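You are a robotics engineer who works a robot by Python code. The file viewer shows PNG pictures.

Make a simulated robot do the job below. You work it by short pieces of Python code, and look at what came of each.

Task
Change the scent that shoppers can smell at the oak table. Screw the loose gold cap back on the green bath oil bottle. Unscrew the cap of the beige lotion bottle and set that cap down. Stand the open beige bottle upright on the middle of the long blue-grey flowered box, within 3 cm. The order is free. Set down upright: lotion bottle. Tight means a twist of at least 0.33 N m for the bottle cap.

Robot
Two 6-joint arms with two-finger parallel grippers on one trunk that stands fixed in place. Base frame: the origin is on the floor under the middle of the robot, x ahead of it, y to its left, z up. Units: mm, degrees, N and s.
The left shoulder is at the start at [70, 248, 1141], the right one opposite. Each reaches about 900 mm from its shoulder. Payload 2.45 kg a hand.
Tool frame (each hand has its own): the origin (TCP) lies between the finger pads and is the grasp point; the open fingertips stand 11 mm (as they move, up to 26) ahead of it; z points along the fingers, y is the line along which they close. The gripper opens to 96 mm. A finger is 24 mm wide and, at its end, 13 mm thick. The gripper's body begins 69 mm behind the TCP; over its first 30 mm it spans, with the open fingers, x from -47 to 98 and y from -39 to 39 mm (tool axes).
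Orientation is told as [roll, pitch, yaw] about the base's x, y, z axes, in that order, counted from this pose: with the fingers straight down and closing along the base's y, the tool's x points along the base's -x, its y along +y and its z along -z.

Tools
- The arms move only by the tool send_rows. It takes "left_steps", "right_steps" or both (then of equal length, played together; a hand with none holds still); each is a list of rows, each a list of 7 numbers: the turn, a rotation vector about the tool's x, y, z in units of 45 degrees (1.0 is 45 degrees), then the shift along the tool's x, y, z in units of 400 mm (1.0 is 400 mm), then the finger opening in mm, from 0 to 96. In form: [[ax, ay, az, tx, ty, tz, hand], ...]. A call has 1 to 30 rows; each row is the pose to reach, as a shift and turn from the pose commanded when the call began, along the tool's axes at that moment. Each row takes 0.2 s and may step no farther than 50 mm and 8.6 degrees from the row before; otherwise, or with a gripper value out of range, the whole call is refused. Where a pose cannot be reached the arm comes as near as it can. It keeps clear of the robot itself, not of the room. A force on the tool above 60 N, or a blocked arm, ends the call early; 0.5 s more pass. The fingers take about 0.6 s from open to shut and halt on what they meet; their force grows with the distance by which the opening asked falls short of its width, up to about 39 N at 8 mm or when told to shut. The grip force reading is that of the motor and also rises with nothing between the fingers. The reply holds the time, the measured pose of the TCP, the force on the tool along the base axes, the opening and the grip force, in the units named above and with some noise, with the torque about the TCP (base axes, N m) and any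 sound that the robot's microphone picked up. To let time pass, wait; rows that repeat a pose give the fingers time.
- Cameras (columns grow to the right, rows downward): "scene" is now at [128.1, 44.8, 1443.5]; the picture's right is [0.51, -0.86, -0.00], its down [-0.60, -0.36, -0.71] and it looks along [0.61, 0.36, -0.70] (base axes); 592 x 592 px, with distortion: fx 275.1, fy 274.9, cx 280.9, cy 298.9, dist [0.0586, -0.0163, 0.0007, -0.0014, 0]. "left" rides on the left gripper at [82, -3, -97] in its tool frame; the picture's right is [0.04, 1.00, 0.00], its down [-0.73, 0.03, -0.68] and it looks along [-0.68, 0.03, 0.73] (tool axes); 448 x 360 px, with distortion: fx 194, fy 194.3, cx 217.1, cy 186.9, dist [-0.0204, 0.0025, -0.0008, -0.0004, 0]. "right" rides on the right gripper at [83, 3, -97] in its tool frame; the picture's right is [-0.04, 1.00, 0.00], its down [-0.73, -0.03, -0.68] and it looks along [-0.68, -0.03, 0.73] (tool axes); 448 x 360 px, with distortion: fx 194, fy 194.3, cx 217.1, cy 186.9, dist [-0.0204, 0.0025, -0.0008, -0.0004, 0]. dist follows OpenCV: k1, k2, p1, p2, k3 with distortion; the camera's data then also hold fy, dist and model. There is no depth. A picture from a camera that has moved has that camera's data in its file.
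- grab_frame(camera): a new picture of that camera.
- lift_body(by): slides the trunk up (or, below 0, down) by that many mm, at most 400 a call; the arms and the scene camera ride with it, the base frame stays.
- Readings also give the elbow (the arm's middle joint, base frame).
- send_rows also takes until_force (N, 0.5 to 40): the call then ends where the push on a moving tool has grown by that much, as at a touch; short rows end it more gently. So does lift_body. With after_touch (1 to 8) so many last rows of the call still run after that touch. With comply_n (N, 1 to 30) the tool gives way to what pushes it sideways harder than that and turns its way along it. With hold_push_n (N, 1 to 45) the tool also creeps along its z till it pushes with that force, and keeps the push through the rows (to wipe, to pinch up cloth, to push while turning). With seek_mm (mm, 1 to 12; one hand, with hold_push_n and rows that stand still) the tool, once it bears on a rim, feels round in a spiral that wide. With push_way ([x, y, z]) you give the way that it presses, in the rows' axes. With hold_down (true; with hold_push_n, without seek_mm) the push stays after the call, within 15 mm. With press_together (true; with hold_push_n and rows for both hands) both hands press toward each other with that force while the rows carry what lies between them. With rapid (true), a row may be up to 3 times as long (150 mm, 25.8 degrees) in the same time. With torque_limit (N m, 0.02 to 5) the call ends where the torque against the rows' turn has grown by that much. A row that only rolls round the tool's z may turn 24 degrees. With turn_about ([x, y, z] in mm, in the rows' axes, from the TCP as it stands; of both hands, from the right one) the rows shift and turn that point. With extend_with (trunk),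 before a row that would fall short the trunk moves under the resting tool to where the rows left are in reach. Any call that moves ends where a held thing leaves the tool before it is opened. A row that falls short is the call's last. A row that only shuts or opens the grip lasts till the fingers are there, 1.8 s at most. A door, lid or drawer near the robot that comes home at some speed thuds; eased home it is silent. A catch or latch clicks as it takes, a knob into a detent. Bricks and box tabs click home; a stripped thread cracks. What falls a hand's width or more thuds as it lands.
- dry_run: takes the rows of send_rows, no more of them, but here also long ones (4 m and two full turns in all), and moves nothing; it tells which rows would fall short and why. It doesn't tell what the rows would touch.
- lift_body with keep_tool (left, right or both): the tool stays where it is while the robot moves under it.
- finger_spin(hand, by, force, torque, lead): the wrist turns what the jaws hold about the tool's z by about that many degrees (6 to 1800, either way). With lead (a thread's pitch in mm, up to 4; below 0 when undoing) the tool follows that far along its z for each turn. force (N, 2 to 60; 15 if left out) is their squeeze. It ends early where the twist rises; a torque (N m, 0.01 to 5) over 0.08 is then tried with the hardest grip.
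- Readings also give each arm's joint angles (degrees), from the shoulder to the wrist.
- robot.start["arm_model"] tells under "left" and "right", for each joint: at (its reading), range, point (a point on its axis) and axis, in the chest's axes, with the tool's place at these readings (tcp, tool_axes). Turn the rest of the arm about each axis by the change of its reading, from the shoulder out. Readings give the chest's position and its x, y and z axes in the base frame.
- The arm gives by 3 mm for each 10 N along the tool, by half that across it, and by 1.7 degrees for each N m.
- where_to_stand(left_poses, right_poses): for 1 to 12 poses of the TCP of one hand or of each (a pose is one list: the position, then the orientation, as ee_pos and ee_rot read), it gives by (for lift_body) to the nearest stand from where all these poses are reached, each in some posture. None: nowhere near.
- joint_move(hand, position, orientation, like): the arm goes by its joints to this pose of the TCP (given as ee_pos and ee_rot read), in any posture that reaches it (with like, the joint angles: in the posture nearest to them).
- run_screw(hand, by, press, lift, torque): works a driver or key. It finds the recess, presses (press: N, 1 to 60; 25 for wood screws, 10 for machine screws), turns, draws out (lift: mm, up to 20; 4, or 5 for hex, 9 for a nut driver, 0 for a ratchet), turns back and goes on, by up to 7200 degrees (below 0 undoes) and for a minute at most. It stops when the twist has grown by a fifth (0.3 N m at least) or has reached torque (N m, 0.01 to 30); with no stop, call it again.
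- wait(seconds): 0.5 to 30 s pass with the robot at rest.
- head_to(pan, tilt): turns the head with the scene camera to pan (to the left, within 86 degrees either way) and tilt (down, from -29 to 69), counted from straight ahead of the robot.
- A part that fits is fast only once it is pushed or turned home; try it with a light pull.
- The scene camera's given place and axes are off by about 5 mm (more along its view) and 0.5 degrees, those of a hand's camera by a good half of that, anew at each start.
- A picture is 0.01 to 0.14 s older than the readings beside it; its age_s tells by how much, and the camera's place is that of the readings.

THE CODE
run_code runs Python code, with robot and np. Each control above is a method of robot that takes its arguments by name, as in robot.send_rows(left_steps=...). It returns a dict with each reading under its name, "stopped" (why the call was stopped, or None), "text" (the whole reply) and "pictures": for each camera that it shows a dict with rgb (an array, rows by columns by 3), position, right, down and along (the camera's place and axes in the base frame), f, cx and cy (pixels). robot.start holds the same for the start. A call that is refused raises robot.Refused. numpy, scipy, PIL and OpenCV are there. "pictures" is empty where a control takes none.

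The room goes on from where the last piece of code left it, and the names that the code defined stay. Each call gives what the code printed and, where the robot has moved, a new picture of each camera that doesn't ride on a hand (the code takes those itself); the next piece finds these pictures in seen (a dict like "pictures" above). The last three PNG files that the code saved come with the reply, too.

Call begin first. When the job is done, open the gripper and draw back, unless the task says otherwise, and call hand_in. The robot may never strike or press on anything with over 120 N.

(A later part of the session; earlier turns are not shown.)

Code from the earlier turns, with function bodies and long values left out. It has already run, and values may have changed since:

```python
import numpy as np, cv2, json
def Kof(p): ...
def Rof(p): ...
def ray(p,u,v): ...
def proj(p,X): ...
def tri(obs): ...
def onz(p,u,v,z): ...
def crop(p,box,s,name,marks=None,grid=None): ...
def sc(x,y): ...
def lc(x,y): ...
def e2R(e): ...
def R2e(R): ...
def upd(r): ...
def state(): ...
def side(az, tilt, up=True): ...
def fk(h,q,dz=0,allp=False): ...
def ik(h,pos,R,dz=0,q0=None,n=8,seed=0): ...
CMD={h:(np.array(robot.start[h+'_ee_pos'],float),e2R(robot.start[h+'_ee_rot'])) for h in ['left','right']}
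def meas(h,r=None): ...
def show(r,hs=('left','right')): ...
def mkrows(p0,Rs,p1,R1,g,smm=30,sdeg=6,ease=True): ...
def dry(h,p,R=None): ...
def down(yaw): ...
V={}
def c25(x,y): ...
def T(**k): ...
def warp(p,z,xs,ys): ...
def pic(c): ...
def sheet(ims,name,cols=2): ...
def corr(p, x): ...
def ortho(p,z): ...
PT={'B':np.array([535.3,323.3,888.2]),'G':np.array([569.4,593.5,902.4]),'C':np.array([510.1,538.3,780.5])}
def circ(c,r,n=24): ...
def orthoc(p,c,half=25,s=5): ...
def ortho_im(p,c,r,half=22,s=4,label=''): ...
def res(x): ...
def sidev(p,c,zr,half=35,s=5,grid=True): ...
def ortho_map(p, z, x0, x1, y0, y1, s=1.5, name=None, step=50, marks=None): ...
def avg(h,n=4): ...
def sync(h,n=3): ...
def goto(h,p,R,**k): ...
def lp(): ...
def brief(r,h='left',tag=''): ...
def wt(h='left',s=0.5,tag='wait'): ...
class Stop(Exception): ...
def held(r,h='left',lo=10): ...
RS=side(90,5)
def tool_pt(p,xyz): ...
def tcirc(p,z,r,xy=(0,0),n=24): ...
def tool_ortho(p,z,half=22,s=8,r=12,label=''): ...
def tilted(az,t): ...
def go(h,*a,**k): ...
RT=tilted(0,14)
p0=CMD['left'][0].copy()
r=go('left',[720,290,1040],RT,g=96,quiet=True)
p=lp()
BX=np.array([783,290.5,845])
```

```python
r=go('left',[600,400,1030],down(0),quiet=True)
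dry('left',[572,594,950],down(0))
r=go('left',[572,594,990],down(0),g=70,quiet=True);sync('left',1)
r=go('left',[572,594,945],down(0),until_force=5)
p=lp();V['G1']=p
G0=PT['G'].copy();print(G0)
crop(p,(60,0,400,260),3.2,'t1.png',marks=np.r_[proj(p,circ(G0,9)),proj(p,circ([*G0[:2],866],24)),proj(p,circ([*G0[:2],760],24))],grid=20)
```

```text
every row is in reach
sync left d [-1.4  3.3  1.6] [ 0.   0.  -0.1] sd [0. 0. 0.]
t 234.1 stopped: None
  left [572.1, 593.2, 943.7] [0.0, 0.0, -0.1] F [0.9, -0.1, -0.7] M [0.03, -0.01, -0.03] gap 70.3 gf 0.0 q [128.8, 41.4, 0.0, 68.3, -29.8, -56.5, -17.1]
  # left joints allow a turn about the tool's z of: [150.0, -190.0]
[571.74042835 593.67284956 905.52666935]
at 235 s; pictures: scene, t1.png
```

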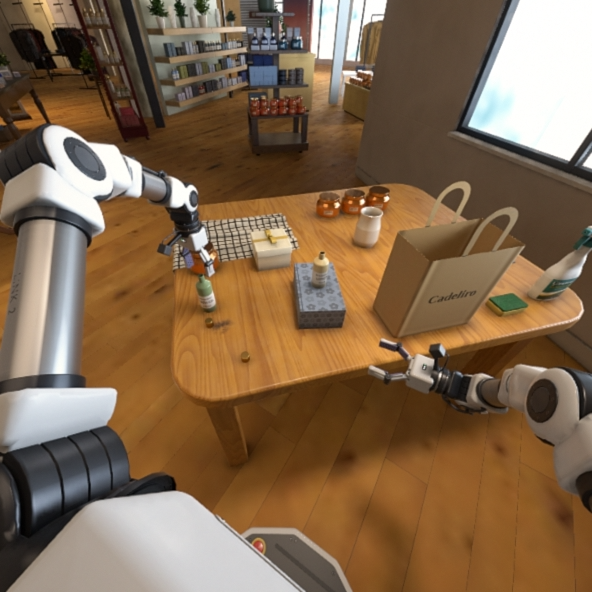

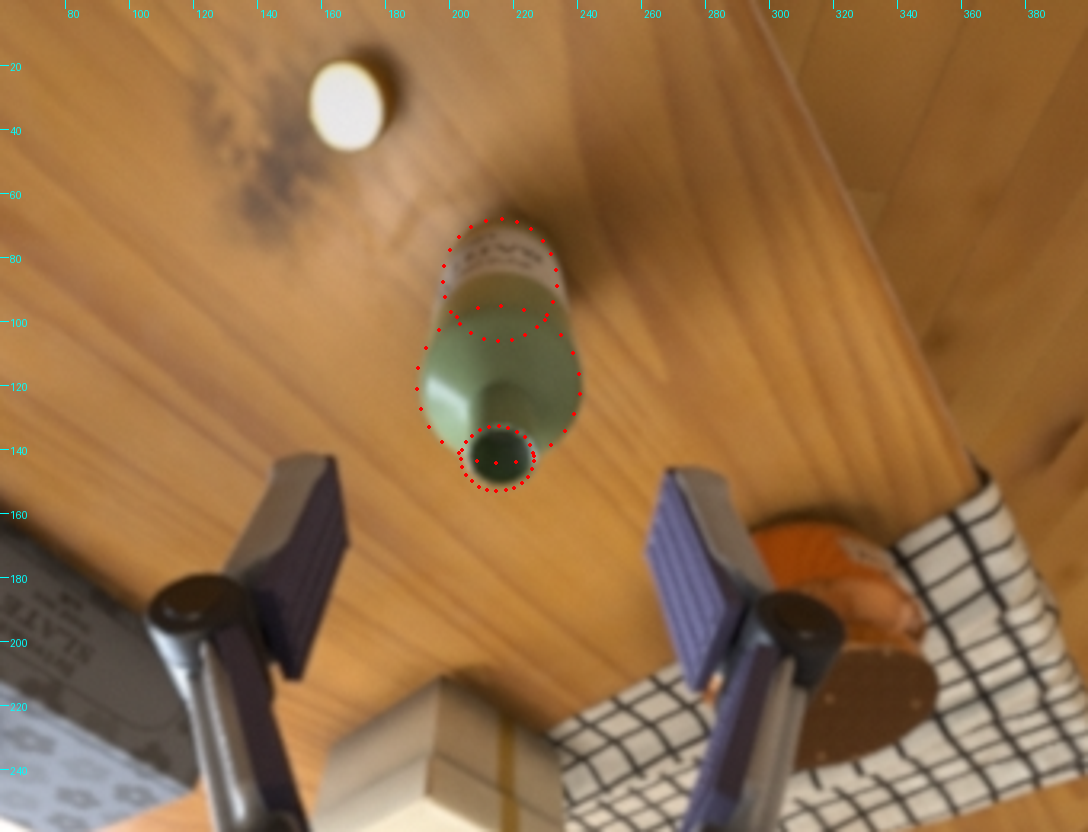

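```python
r=go('left',[571.5,594,858],down(0),smm=15,until_force=4,quiet=True);brief(r)
V['G2']=lp()
r=go('left',g=54,hold=1,quiet=True);brief(r)
r=go('left',g=0,hold=1,quiet=True);brief(r);r=wt()
PG0=meas('left');V['G3']=lp()
try:
    r=go('left',[571.5,594,863],smm=1.5,quiet=True);brief(r);held(r);r=wt();held(r)
    r=go('left',[571.5,594,871],smm=3,quiet=True);brief(r);held(r);r=wt();held(r)
except Stop as e: print('STOP',e)
V['G4']=lp()
sheet([crop(V[k],(120,60,320,260),3.5,None,grid=20) for k in ['G3','G4']],'t1.png')
```

```text
t 238.8 [571.3, 592.5, 856.9] F [0.0, 0.8, -0.6] M [0.04, 0.04, -0.01] gap 70.3 gf 0.1 
 t 240.0 [570.9, 592.3, 855.2] F [-0.2, 0.3, 0.8] M [0.02, 0.01, -0.01] gap 54.4 gf 0.0 
 t 241.1 [571.2, 592.5, 855.7] F [-0.2, -0.2, 0.9] M [0.01, 0.01, 0.02] gap 47.6 gf 38.5 
wait t 241.6 [571.2, 592.5, 855.7] F [-0.6, 0.9, 0.2] M [-0.02, -0.03, 0.01] gap 47.6 gf 38.6 
 t 243.4 [572.1, 593.3, 859.8] F [0.3, 0.3, -2.2] M [0.02, 0.0, -0.04] gap 47.6 gf 39.4 
wait t 243.9 [572.2, 593.3, 859.8] F [-0.1, 0.0, -0.7] M [-0.01, 0.0, 0.0] gap 47.6 gf 38.8 
 t 245.0 [572.0, 592.4, 869.3] F [-0.7, -0.5, -2.4] M [0.0, 0.0, -0.01] gap 47.6 gf 38.7 
wait t 245.5 [572.0, 592.3, 869.4] F [-0.3, 0.0, -2.6] M [0.01, -0.03, 0.02] gap 47.6 gf 39.3
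at 246 s; pictures: scene, t1.png
```

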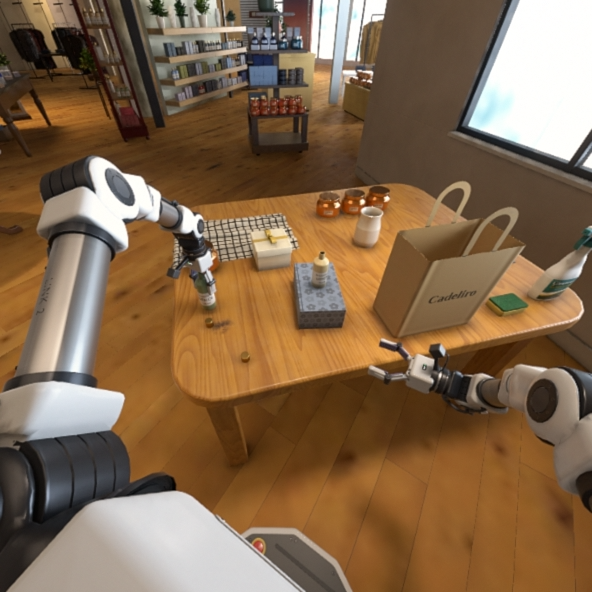

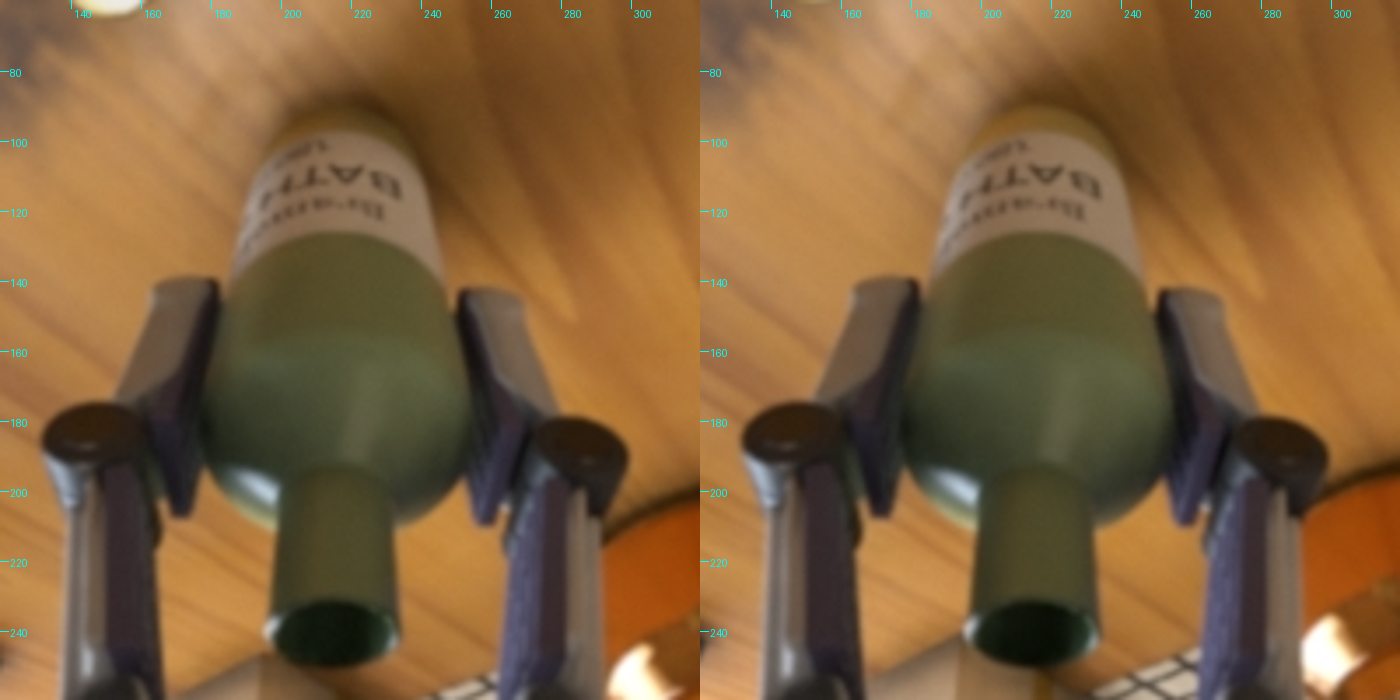

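```python
try:
    for P in [[575,450,874],[565,280,874],[620,147,874]]:
        dry('left',P)
        r=go('left',P,smm=16,quiet=True);brief(r);held(r)
    sync('left',1)
    r=go('left',[620,147,863],smm=5,until_force=3,quiet=True);brief(r);held(r)
    r=go('left',[620,147,848],smm=1,ease=False,until_force=2.5,quiet=True);brief(r)
    r=wt();show(r)
except Stop as e: print('STOP',e)
V['G5']=lp();V['R11']=pic('right')
sheet([crop(V['G5'],(120,60,320,260),3.5,None,grid=20),crop(V['R11'],(120,0,320,200),3.5,None,grid=20)],'t1.png')
```

```text
every row is in reach
 t 249.3 [576.1, 448.2, 873.4] F [-0.2, 0.1, -2.0] M [-0.02, -0.02, 0.02] gap 47.6 gf 39.1 
every row is in reach
 t 253.4 [565.8, 279.3, 873.0] F [0.6, 0.5, -1.8] M [-0.01, 0.03, -0.01] gap 47.6 gf 38.3 
every row is in reach
 t 256.6 [621.7, 144.6, 872.4] F [-0.1, 0.2, -2.3] M [0.01, 0.0, -0.01] gap 47.6 gf 38.3 
sync left d [ 1.8 -2.3 -1.7] [-0.1  0.1  0.2] sd [0. 0. 0.]
 t 258.0 [619.2, 146.4, 864.2] F [0.4, 0.5, -1.0] M [0.01, 0.02, 0.01] gap 47.6 gf 38.5 
t 260.6 stopped: stopped in row 10 (left hand): the force on the tool changed by as much as was asked; the commanded pose now lies on the row's line, as far along as the tool got
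  left [620.2, 148.1, 857.7] [-0.1, 0.1, 0.2] F [-0.2, -0.9, -0.6] M [-0.01, -0.01, 0.0] gap 47.6 gf 38.4 q [118.6, -12.8, 0.0, 82.0, 10.5, -36.2, 3.0]
  # left joints allow a turn about the tool's z of: [170.0, -170.0]
  # stopped in row 10 (left hand): the force on the tool changed by as much as was asked; the commanded pose now lies on the row's line, as far along as the tool got
 t 260.6 [620.2, 148.1, 857.7] F [-0.2, -0.9, -0.6] M [-0.01, -0.01, 0.0] gap 47.6 gf 38.4 stopped in row 10 (left hand): the force on the tool changed by as much as was asked; the commanded pose now lies on the row's line, as far along as the tool got
wait t 261.1 [620.6, 147.6, 858.1] F [-0.6, -0.5, -2.5] M [0.0, 0.03, 0.01] gap 47.6 gf 38.2 
t 261.1 stopped: None
  left [620.6, 147.6, 858.1] [-0.1, 0.1, 0.2] F [-0.6, -0.5, -2.5] M [0.0, 0.03, 0.01] gap 47.6 gf 38.2 q [118.6, -12.9, 0.0, 81.9, 10.4, -36.3, 3.1]
  right [618.3, 31.3, 830.9] [-2.9, 85.2, -92.9] F [-0.1, 0.3, 0.0] M [-0.02, 0.01, 0.01] gap 84.5 gf 0.1 q [88.8, -7.5, 0.0, 60.7, 94.3, -82.0, 28.1]
at 262 s; pictures: scene, t1.png
```

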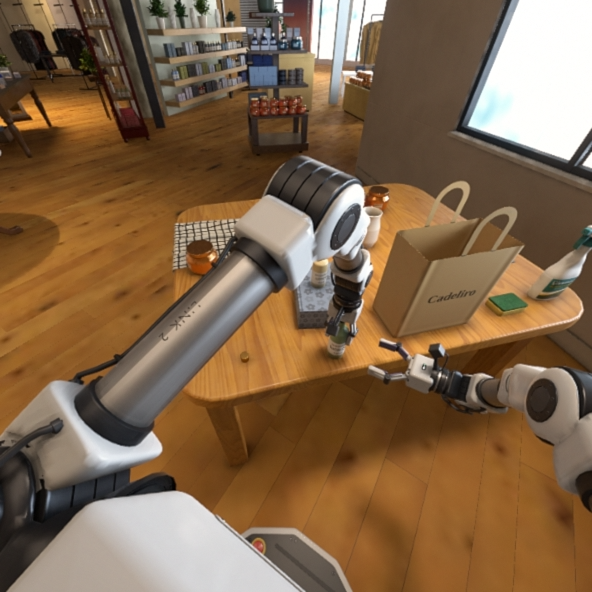

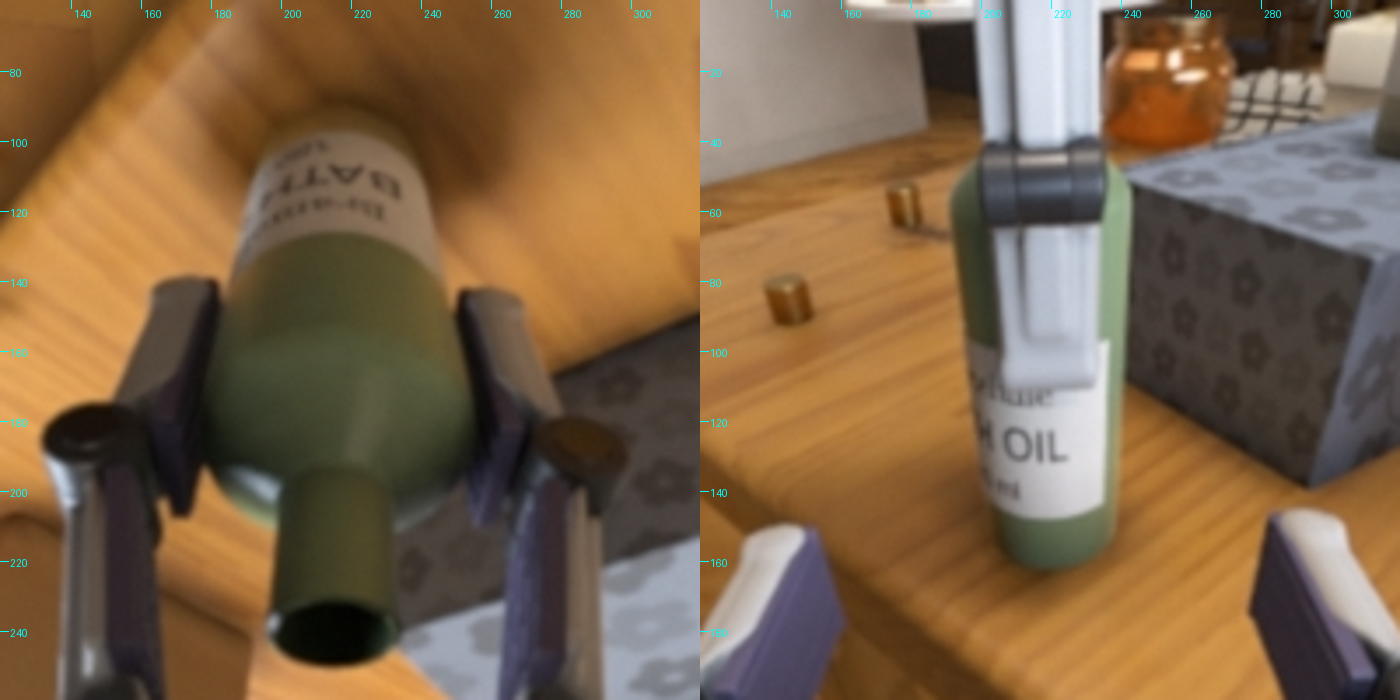

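```python
for i in range(4):
    p0=CMD['left'][0].copy();r=go('left',p0+[0,0,-0.8],quiet=True,hold=3);print(r['left_ee_pos'],r.get('left_mean force'))
    if r.get('left_mean force',[0,0,0])[2]>-0.5: break
r=go('left',g=53,hold=2,quiet=True);brief(r)
r=go('left',g=72,hold=1,quiet=True);brief(r)
r=go('left',[620,147,975],smm=20,quiet=True,until_force=4);brief(r)
V['R12']=pic('right')
r=go('right',[619.5,100,838],RS,smm=20,until_force=4,quiet=True);brief(r,'right')
r=go('right',[619.5,144,838],RS,smm=10,until_force=4,quiet=True);brief(r,'right')
r=go('right',g=58,hold=1,quiet=True)
V['R13']=pic('right')
sheet([crop(V['R12'],(120,0,320,260),3.5,None,grid=20),crop(V['R13'],(120,20,320,280),3.5,None,grid=20)],'t1.png')
```

```text
[619.6, 147.5, 855.7] [-0.07, -0.19, -1.73]
[619.9, 147.1, 855.6] [0.11, 0.86, 2.05]
 t 265.6 [619.6, 147.7, 855.7] F [-0.5, -0.4, 0.5] M [0.04, 0.01, 0.03] gap 53.2 gf 0.0 
 t 266.7 [619.7, 147.5, 855.7] F [-0.7, -0.1, 0.7] M [0.01, -0.03, 0.01] gap 72.5 gf 0.0 
 t 272.0 [618.8, 146.5, 973.9] F [-0.2, -0.7, 0.4] M [-0.01, 0.01, -0.01] gap 72.5 gf 0.1 
 t 275.7 [619.1, 99.2, 838.0] F [-0.4, -0.2, -0.2] M [-0.01, -0.02, 0.02] gap 84.5 gf 0.2 
 t 278.1 [618.3, 145.1, 839.3] F [-0.3, -0.5, 0.5] M [-0.03, 0.0, -0.02] gap 84.5 gf 0.1
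at 279 s; pictures: scene, t1.png
```

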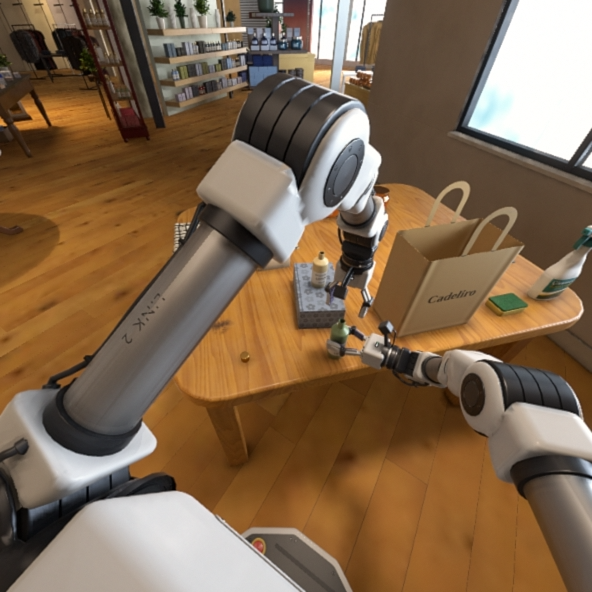

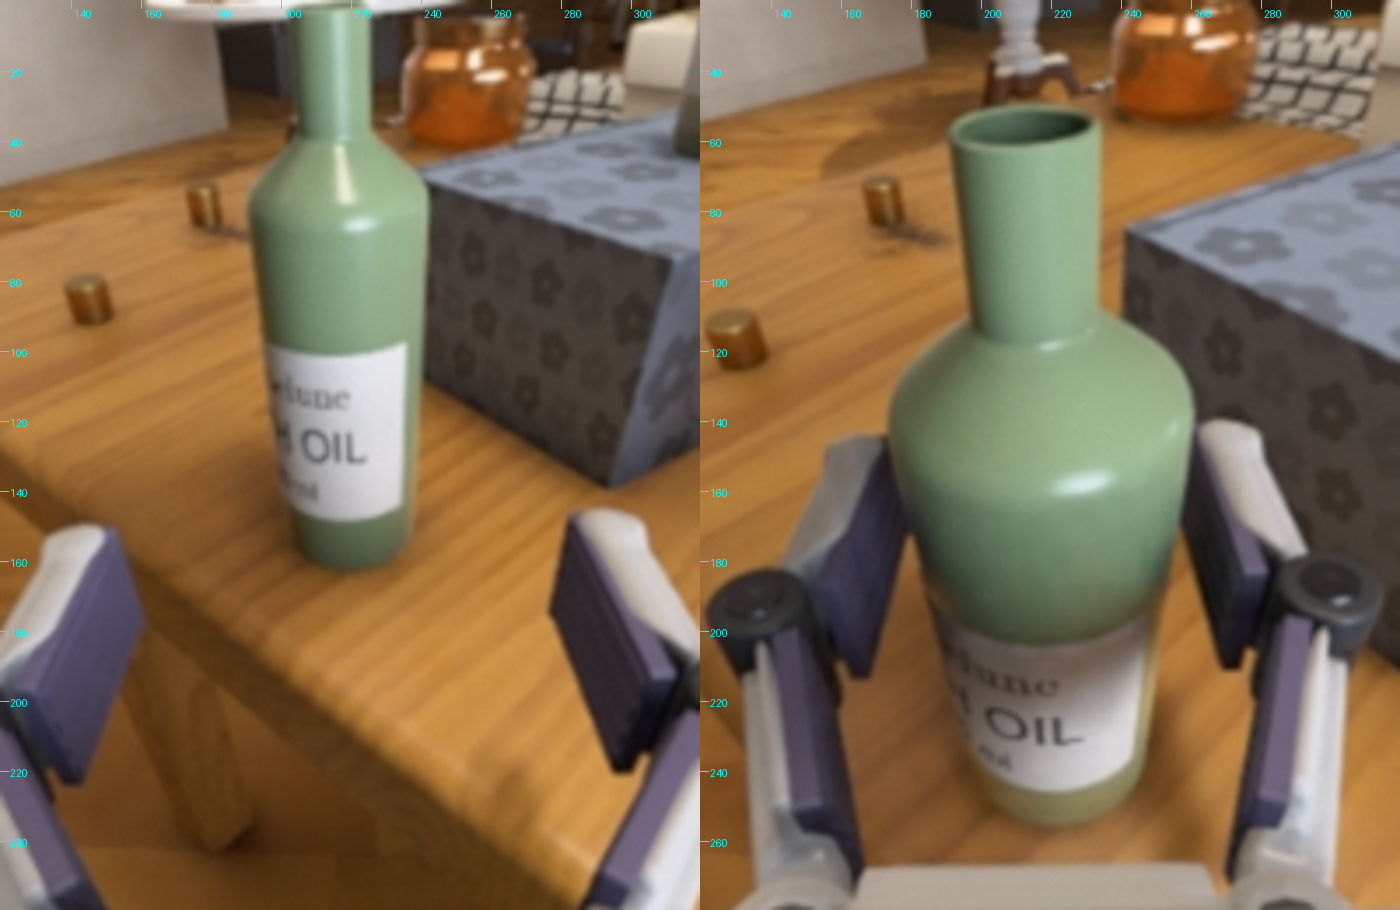

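```python
r=go('right',g=51,hold=1,quiet=True);brief(r,'right')
r=go('right',g=0,hold=2,quiet=True);brief(r,'right');wt('right')
V['R14']=pic('right')
NV={}
r=go('left',[620,147,940],down(0),g=45,quiet=True)
for yaw in [0,90,150]:
    r=go('left',[620,147,925],down(yaw),sdeg=8,quiet=True,until_force=5);brief(r)
    if r['stopped']: break
    NV[yaw]=lp();NV[yaw]['R']=pic('right')
sheet([ortho_im(NV[k],[620,147,905.5],8.5,half=20,s=10,label=str(k)) for k in NV],'t1.png',3)
sheet([crop(V['R14'],(120,20,320,280),3,None,grid=20),crop(NV[90]['R'],(120,0,320,260),3,None,grid=20)],'t2.png')
for k in NV: print(k,NV[k]['ee'][0])
```

```text
t 280.2 [619.3, 144.9, 839.9] F [0.0, -0.6, -0.1] M [0.04, 0.0, -0.03] gap 51.0 gf 0.1 
 t 281.2 [619.1, 144.8, 839.9] F [-0.5, 0.7, 2.2] M [-0.03, 0.09, -0.04] gap 45.2 gf 38.7 
wait t 281.7 [619.2, 144.8, 839.9] F [-0.8, -0.7, 2.1] M [-0.04, 0.1, -0.07] gap 45.2 gf 38.8 
 t 284.0 [620.7, 146.4, 923.3] F [0.7, -0.3, -0.3] M [0.03, -0.01, 0.01] gap 45.2 gf 0.1 
 t 289.0 [618.6, 147.4, 924.0] F [0.1, 0.2, -0.1] M [-0.01, 0.02, 0.03] gap 45.2 gf 0.0 
 t 292.8 [621.2, 146.5, 924.7] F [0.2, -0.6, -0.2] M [0.0, 0.0, 0.01] gap 45.2 gf 0.0 
0 [620.6 146.4 923.4]
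90 [618.6 147.5 923.9]
150 [621.2 146.5 924.9]
at 294 s; pictures: scene, t1.png, t2.png
```

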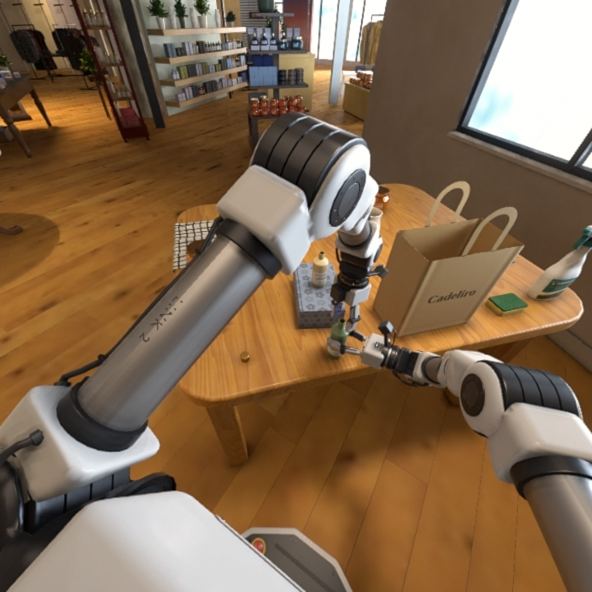

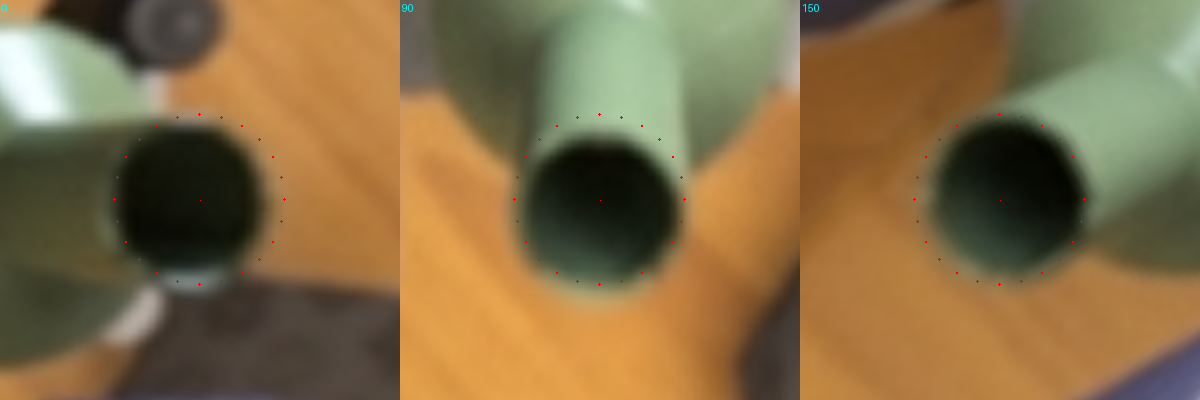

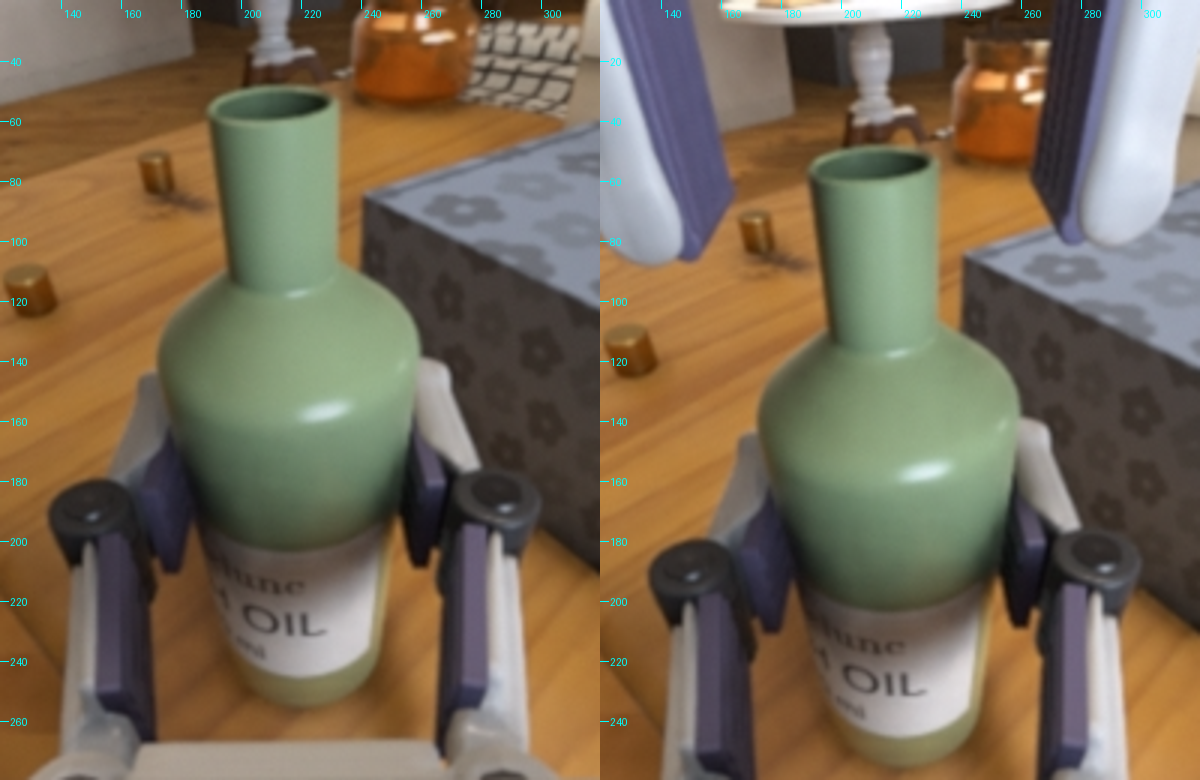

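```python
N0=np.array([620,147.2,905.5])
r=go('left',[620,147,965],down(150),quiet=True)
r=go('left',[560,300,950],down(60),quiet=True)
C0=PT['C'].copy();print(C0)
r=go('left',[*C0[:2],880],down(0),quiet=True);sync('left',1)
r=go('left',[*C0[:2],825],down(0),until_force=5,quiet=True);brief(r)
p=lp();V['C3']=p
r=go('left',[*C0[:2],825],down(90),quiet=True);brief(r)
p2=lp();V['C4']=p2
sheet([ortho_im(q,C0,12,half=20,s=10) for q in (p,p2)],'t1.png',2)
crop(p2,(100,20,340,260),3,'t2.png',grid=20)
```

```text
[512.98527211 539.39925489 781.41856326]
sync left d [ 1.2 -2.  -0.5] [-0.   0.3  0.2] sd [0. 0. 0.]
 t 305.6 [512.3, 541.8, 824.9] F [0.6, -0.9, -0.8] M [-0.01, 0.0, 0.0] gap 45.2 gf 0.1 
 t 310.4 [512.8, 542.3, 825.2] F [-0.5, 0.1, 1.1] M [-0.01, -0.03, -0.01] gap 45.2 gf 0.1
at 311 s; pictures: scene, t1.png, t2.png
```

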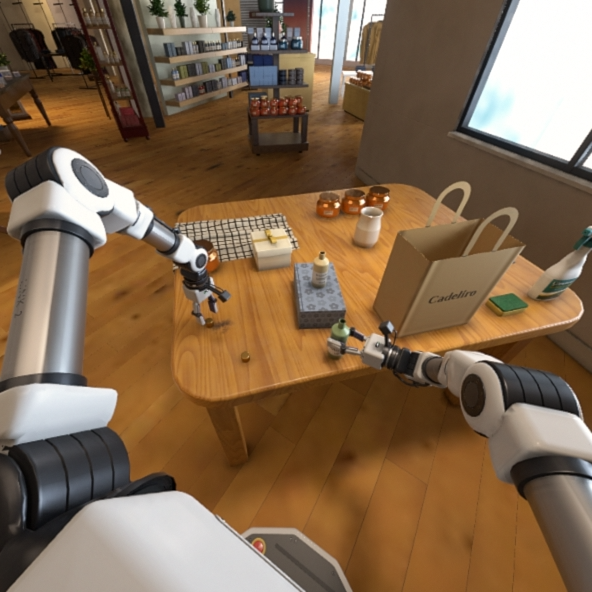

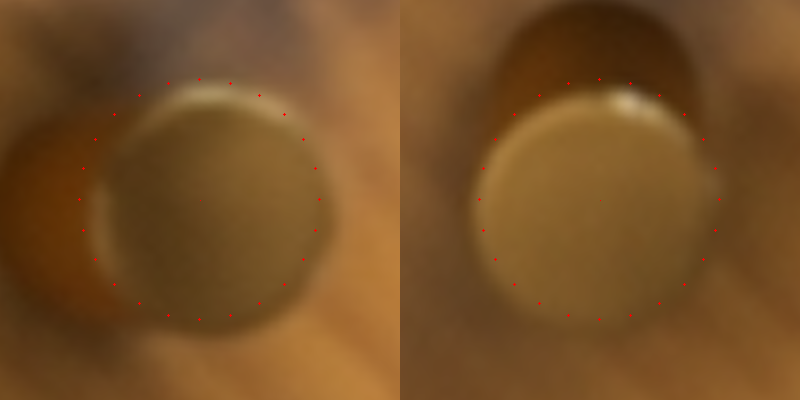

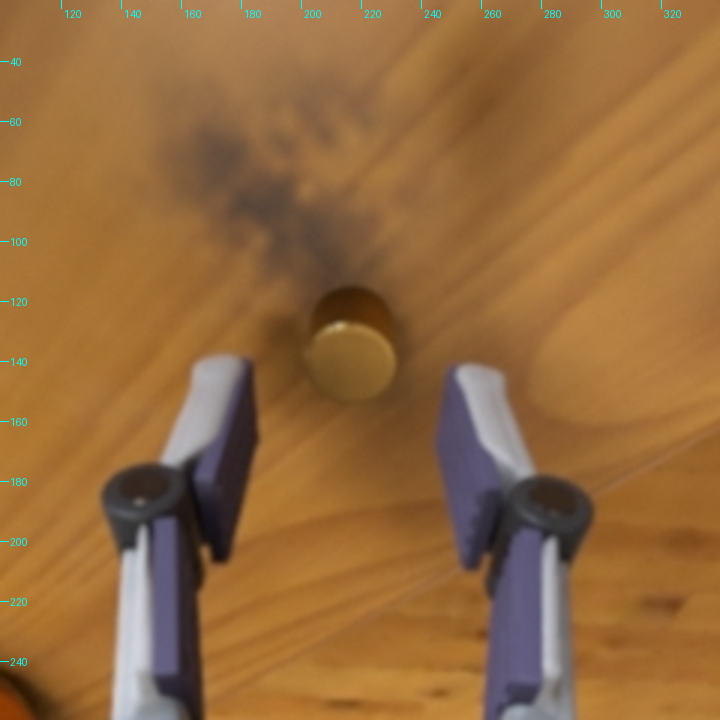

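```python
PC=np.array([514.1,537.0,790.])
r=go('left',PC+[0,0,10],down(90),smm=10,until_force=4,quiet=True);brief(r)
r=go('left',PC,down(90),smm=3,until_force=3,quiet=True);brief(r)
r=go('left',g=32,quiet=True,hold=1);brief(r)
p=lp();V['C5']=p
z=p['ee'][0][2]-782.5;print(z)
sheet([tool_ortho(p,z,label='now'),tool_ortho(V['C1'],789.2-781,label='beige cap set down'),tool_ortho(V['B7'],899.9-889,label='B7')],'t1.png',3)
```

```text
t 312.4 [512.6, 539.4, 799.4] F [-0.3, 0.4, -0.2] M [-0.01, 0.01, 0.0] gap 45.2 gf 0.1 
 t 313.7 [513.7, 539.1, 790.0] F [-0.1, 0.3, -0.4] M [0.01, -0.07, -0.03] gap 45.2 gf 0.1 
 t 314.4 [514.0, 539.5, 789.4] F [-0.2, -0.9, -0.3] M [-0.02, 0.0, 0.01] gap 32.4 gf 0.0 
6.899999999999977
at 315 s; pictures: scene, t1.png
```

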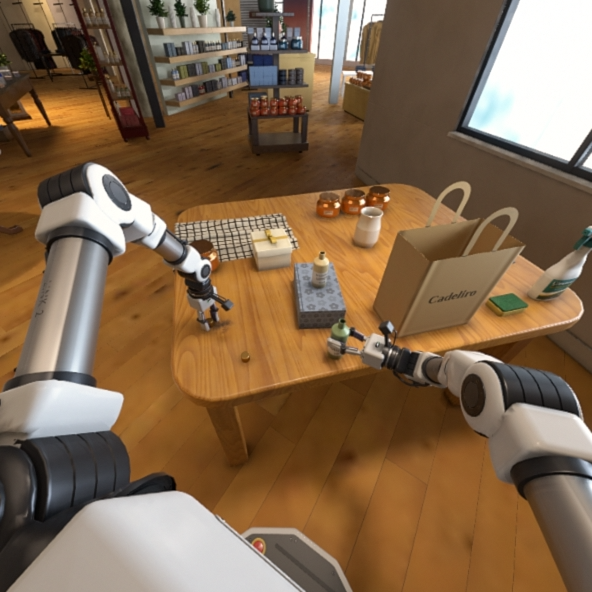

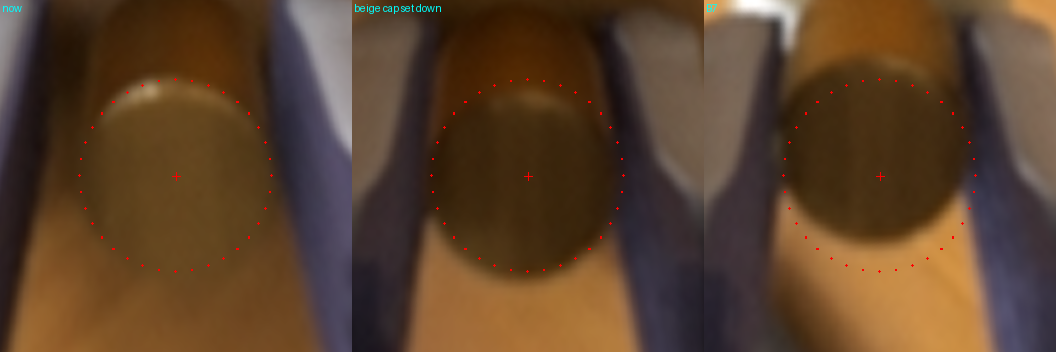

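```python
try:
    r=go('left',g=0,quiet=True,hold=1);brief(r);r=wt();held(r);ZC=r['left_ee_pos'][2]
    V['C6']=lp()
    r=go('left',PC+[0,0,8],smm=2,quiet=True);brief(r);held(r);r=wt();held(r)
    r=go('left',PC+[0,0,60],smm=15,quiet=True);brief(r);held(r)
    V['C7']=lp()
    r=go('left',[550,330,900],down(90),smm=28,quiet=True);brief(r);held(r)
    r=go('left',[600,200,965],down(90),smm=28,quiet=True);brief(r);held(r)
    r=go('left',[620,147.2,960],down(90),smm=20,quiet=True);brief(r);held(r)
    sync('left',1)
    r=go('left',[620,147.2,940],down(90),smm=8,quiet=True,until_force=3);brief(r);held(r)
except Stop as e: print('STOP',e)
V['C8']=lp();V['R15']=pic('right')
sheet([crop(V[k],(170,110,260,200),5,None,grid=10) for k in ['C6','C7','C8']],'t1.png',3)
crop(V['R15'],(140,0,290,150),6,'t2.png',grid=10)
```

```text
t 315.7 [513.8, 539.5, 789.9] F [0.4, -0.9, 0.1] M [-0.01, 0.04, 0.03] gap 25.4 gf 39.5 
wait t 316.2 [513.8, 539.5, 789.9] F [-0.1, -0.1, 0.5] M [0.01, 0.0, -0.02] gap 25.4 gf 39.3 
 t 318.1 [514.6, 538.7, 797.3] F [-0.3, -0.5, 0.1] M [-0.01, -0.03, -0.01] gap 25.4 gf 38.7 
wait t 318.6 [514.5, 538.7, 797.2] F [0.7, -0.6, 0.2] M [-0.02, -0.01, 0.01] gap 25.4 gf 39.2 
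 t 320.1 [515.4, 538.8, 849.6] F [0.1, 0.1, -0.3] M [-0.03, 0.02, -0.02] gap 25.4 gf 39.0 
 t 323.5 [547.9, 331.5, 900.5] F [0.4, 0.0, -0.6] M [0.02, 0.01, 0.01] gap 25.4 gf 38.9 
 t 325.8 [596.7, 201.8, 965.4] F [0.5, 0.9, 0.0] M [0.0, 0.0, -0.01] gap 25.4 gf 38.7 
 t 327.8 [616.2, 149.0, 961.1] F [0.0, 0.9, -0.3] M [0.03, 0.01, 0.02] gap 25.4 gf 39.2 
sync left d [-3.8  1.9  1.2] [-0.1 -0.3 -0.1] sd [0. 0. 0.]
 t 329.8 [619.4, 146.8, 940.7] F [0.7, 0.0, 0.4] M [0.02, 0.02, 0.03] gap 25.4 gf 38.8
at 331 s; pictures: scene, t1.png, t2.png
```

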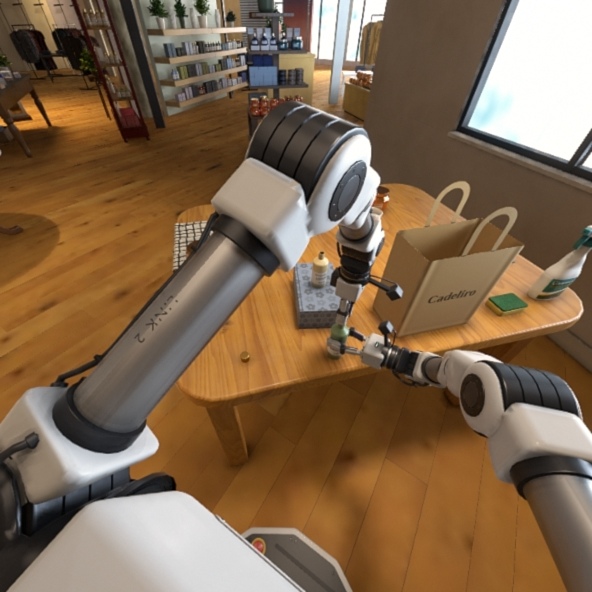

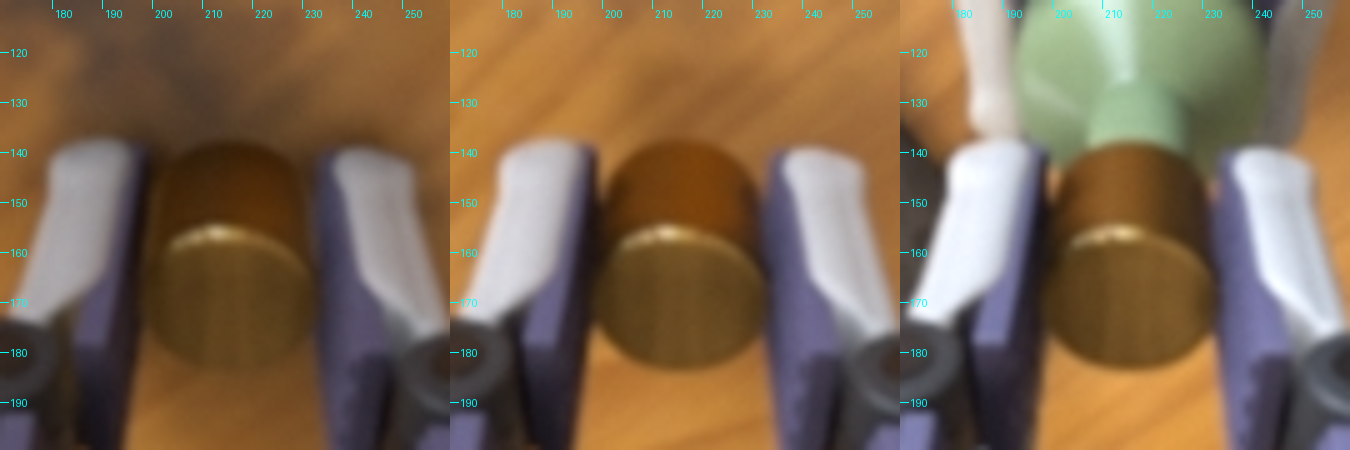

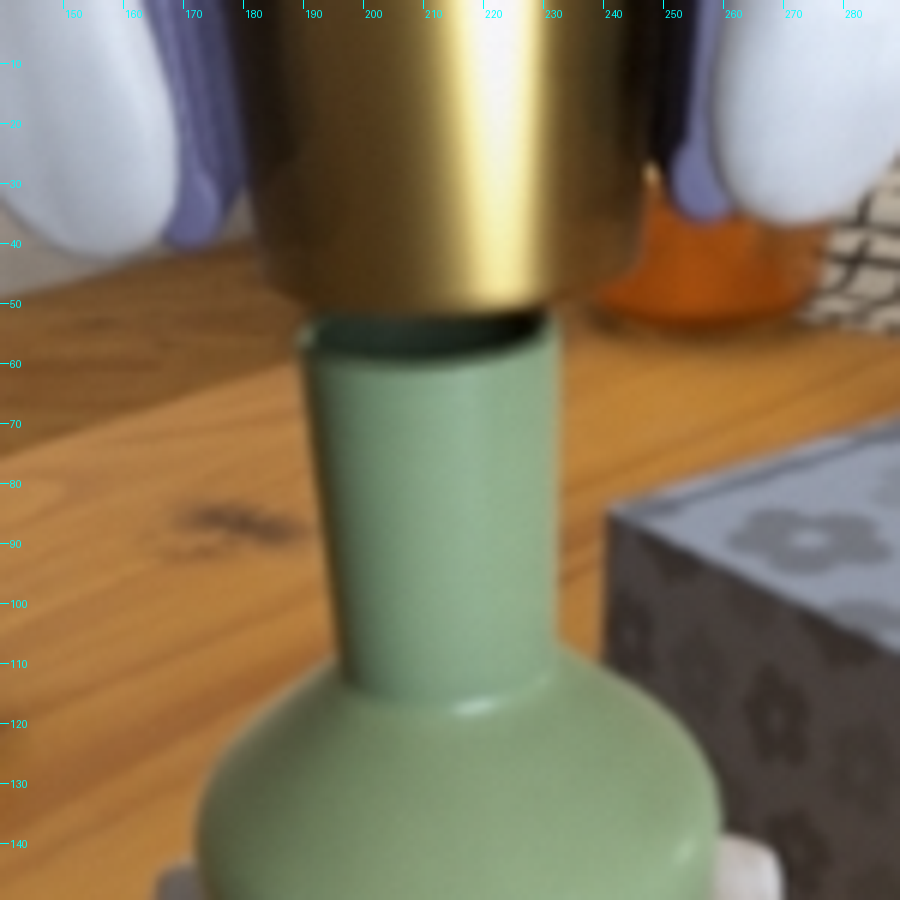

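```python
PN=np.array([618.4,147.2,940.])
r=go('left',PN,down(90),quiet=True,hold=1);brief(r)
AV={}
AV[90]=(lp(),pic('right'))
for yaw in [0,160]:
    r=go('left',PN,down(yaw),sdeg=8,quiet=True);brief(r);held(r)
    AV[yaw]=(lp(),pic('right'))
sheet([crop(AV[k][0],(180,90,255,190),6,None,grid=10) for k in AV],'t1.png',3)
sheet([crop(AV[k][1],(160,0,270,130),4.5,None,grid=10) for k in AV],'t2.png',3)
```

```text
t 331.2 [619.7, 145.4, 939.0] F [0.5, -0.4, 0.4] M [0.02, -0.01, -0.01] gap 25.4 gf 39.2 
 t 336.1 [619.2, 146.9, 939.2] F [-0.6, 0.1, 0.0] M [-0.02, 0.01, 0.03] gap 25.4 gf 38.8 
 t 344.1 [618.7, 146.9, 939.2] F [-0.1, -0.2, -1.2] M [0.02, 0.03, 0.0] gap 25.4 gf 39.4
at 345 s; pictures: scene, t1.png, t2.png
```

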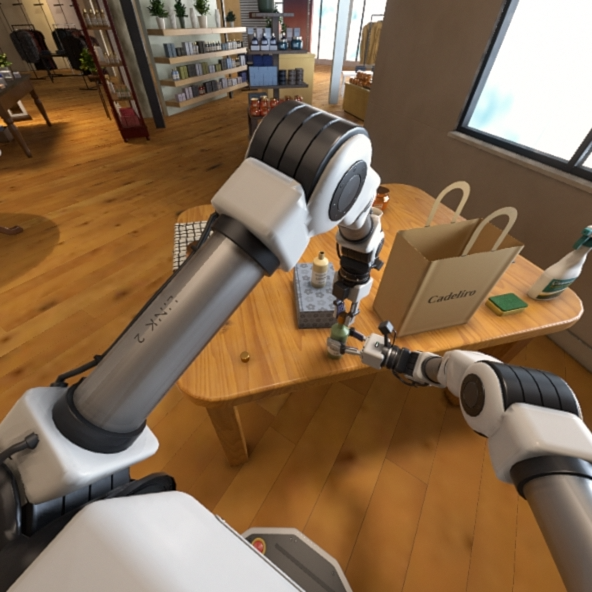

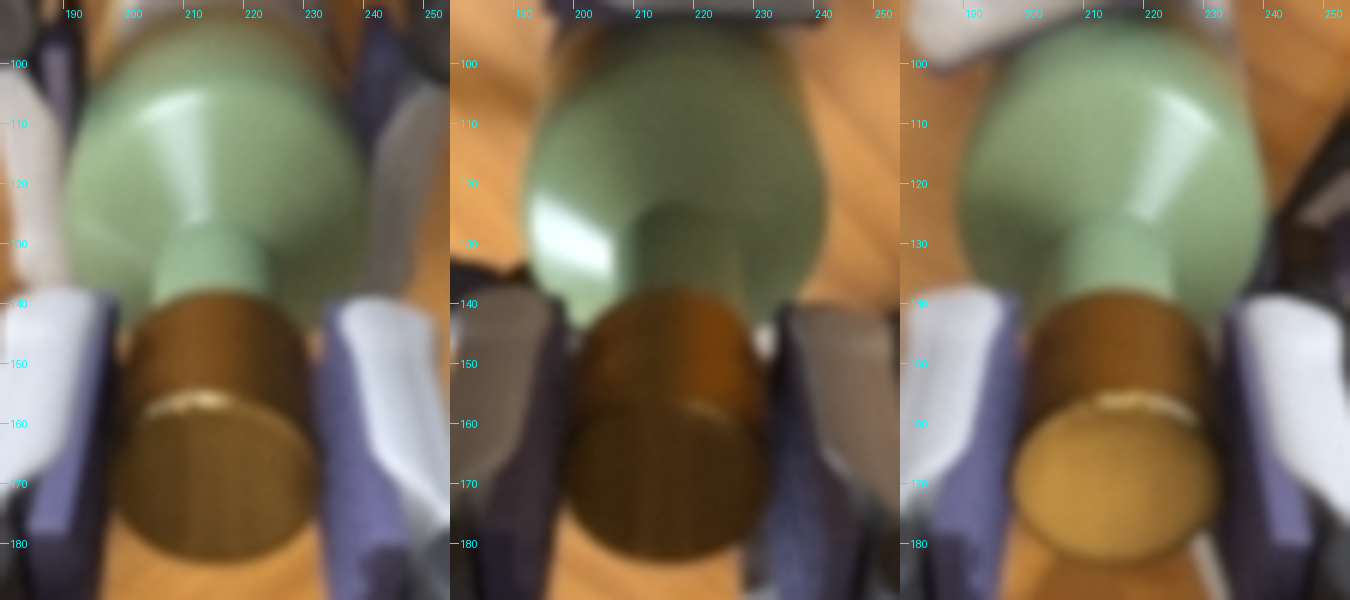

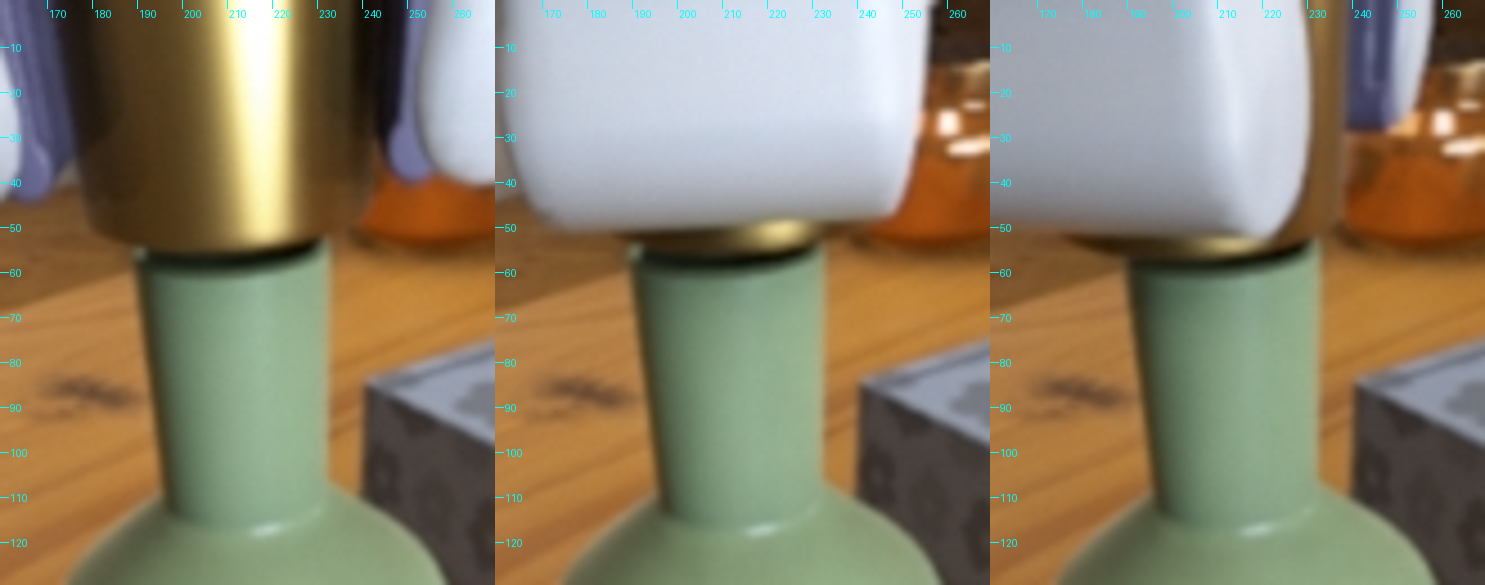

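```python
PN=np.array([619.6,147.2,940.])
r=go('left',PN,down(160),quiet=True,hold=1);brief(r)
r=go('left',[*PN[:2],930],smm=1,ease=False,until_force=3,quiet=True);brief(r);brief(r,'right','   R')
a=pic('right')
if not r['stopped']:
    r=go('left',[*PN[:2],912],smm=1,ease=False,until_force=4,quiet=True);brief(r);brief(r,'right','   R')
r=wt();print(r['left_mean force'])
b=pic('right');c=lp()
sheet([crop(a,(160,0,270,140),4.5,None,grid=10),crop(b,(160,0,270,140),4.5,None,grid=10),crop(c,(178,95,255,193),6.43,None,grid=10)],'t2.png',3)
```

```text
t 345.7 [620.6, 146.9, 939.8] F [0.1, -0.3, -0.6] M [0.02, -0.02, 0.0] gap 25.4 gf 39.0 
 t 348.0 [620.5, 147.9, 929.1] F [0.5, 0.2, 0.2] M [-0.03, -0.02, 0.01] gap 25.4 gf 38.3 
   R t 348.0 [618.6, 144.2, 839.2] F [-0.5, 0.1, 1.6] M [0.0, -0.05, -0.02] gap 44.9 gf 38.2 
t 351.7 stopped: stopped in row 13 (left hand): the force on the tool changed by as much as was asked; the commanded pose now lies on the row's line, as far along as the tool got
  left [618.9, 146.5, 917.4] [-0.1, -0.2, 159.9] F [0.6, 0.3, 0.3] M [0.04, -0.05, 0.0] gap 25.4 gf 39.2 q [125.8, -13.5, 0.0, 83.7, 11.4, -41.7, 162.4]
  # left joints allow a turn about the tool's z of: [330.0, -10.0]
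  # stopped in row 13 (left hand): the force on the tool changed by as much as was asked; the commanded pose now lies on the row's line, as far along as the tool got
 t 351.7 [618.9, 146.5, 917.4] F [0.6, 0.3, 0.3] M [0.04, -0.05, 0.0] gap 25.4 gf 39.2 stopped in row 13 (left hand): the force on the tool changed by as much as was asked; the commanded pose now lies on the row's line, as far along as the tool got
   R t 351.7 [618.2, 144.1, 839.0] F [-1.1, -1.6, 0.3] M [0.0, -0.04, 0.0] gap 44.9 gf 38.3 stopped in row 13 (left hand): the force on the tool changed by as much as was asked; the commanded pose now lies on the row's line, as far along as the tool got
wait t 352.2 [618.9, 146.4, 917.4] F [0.5, 1.6, 0.7] M [0.03, -0.07, 0.0] gap 25.4 gf 39.2 
[0.62, 0.77, -0.21]
at 353 s; pictures: scene, t2.png
```

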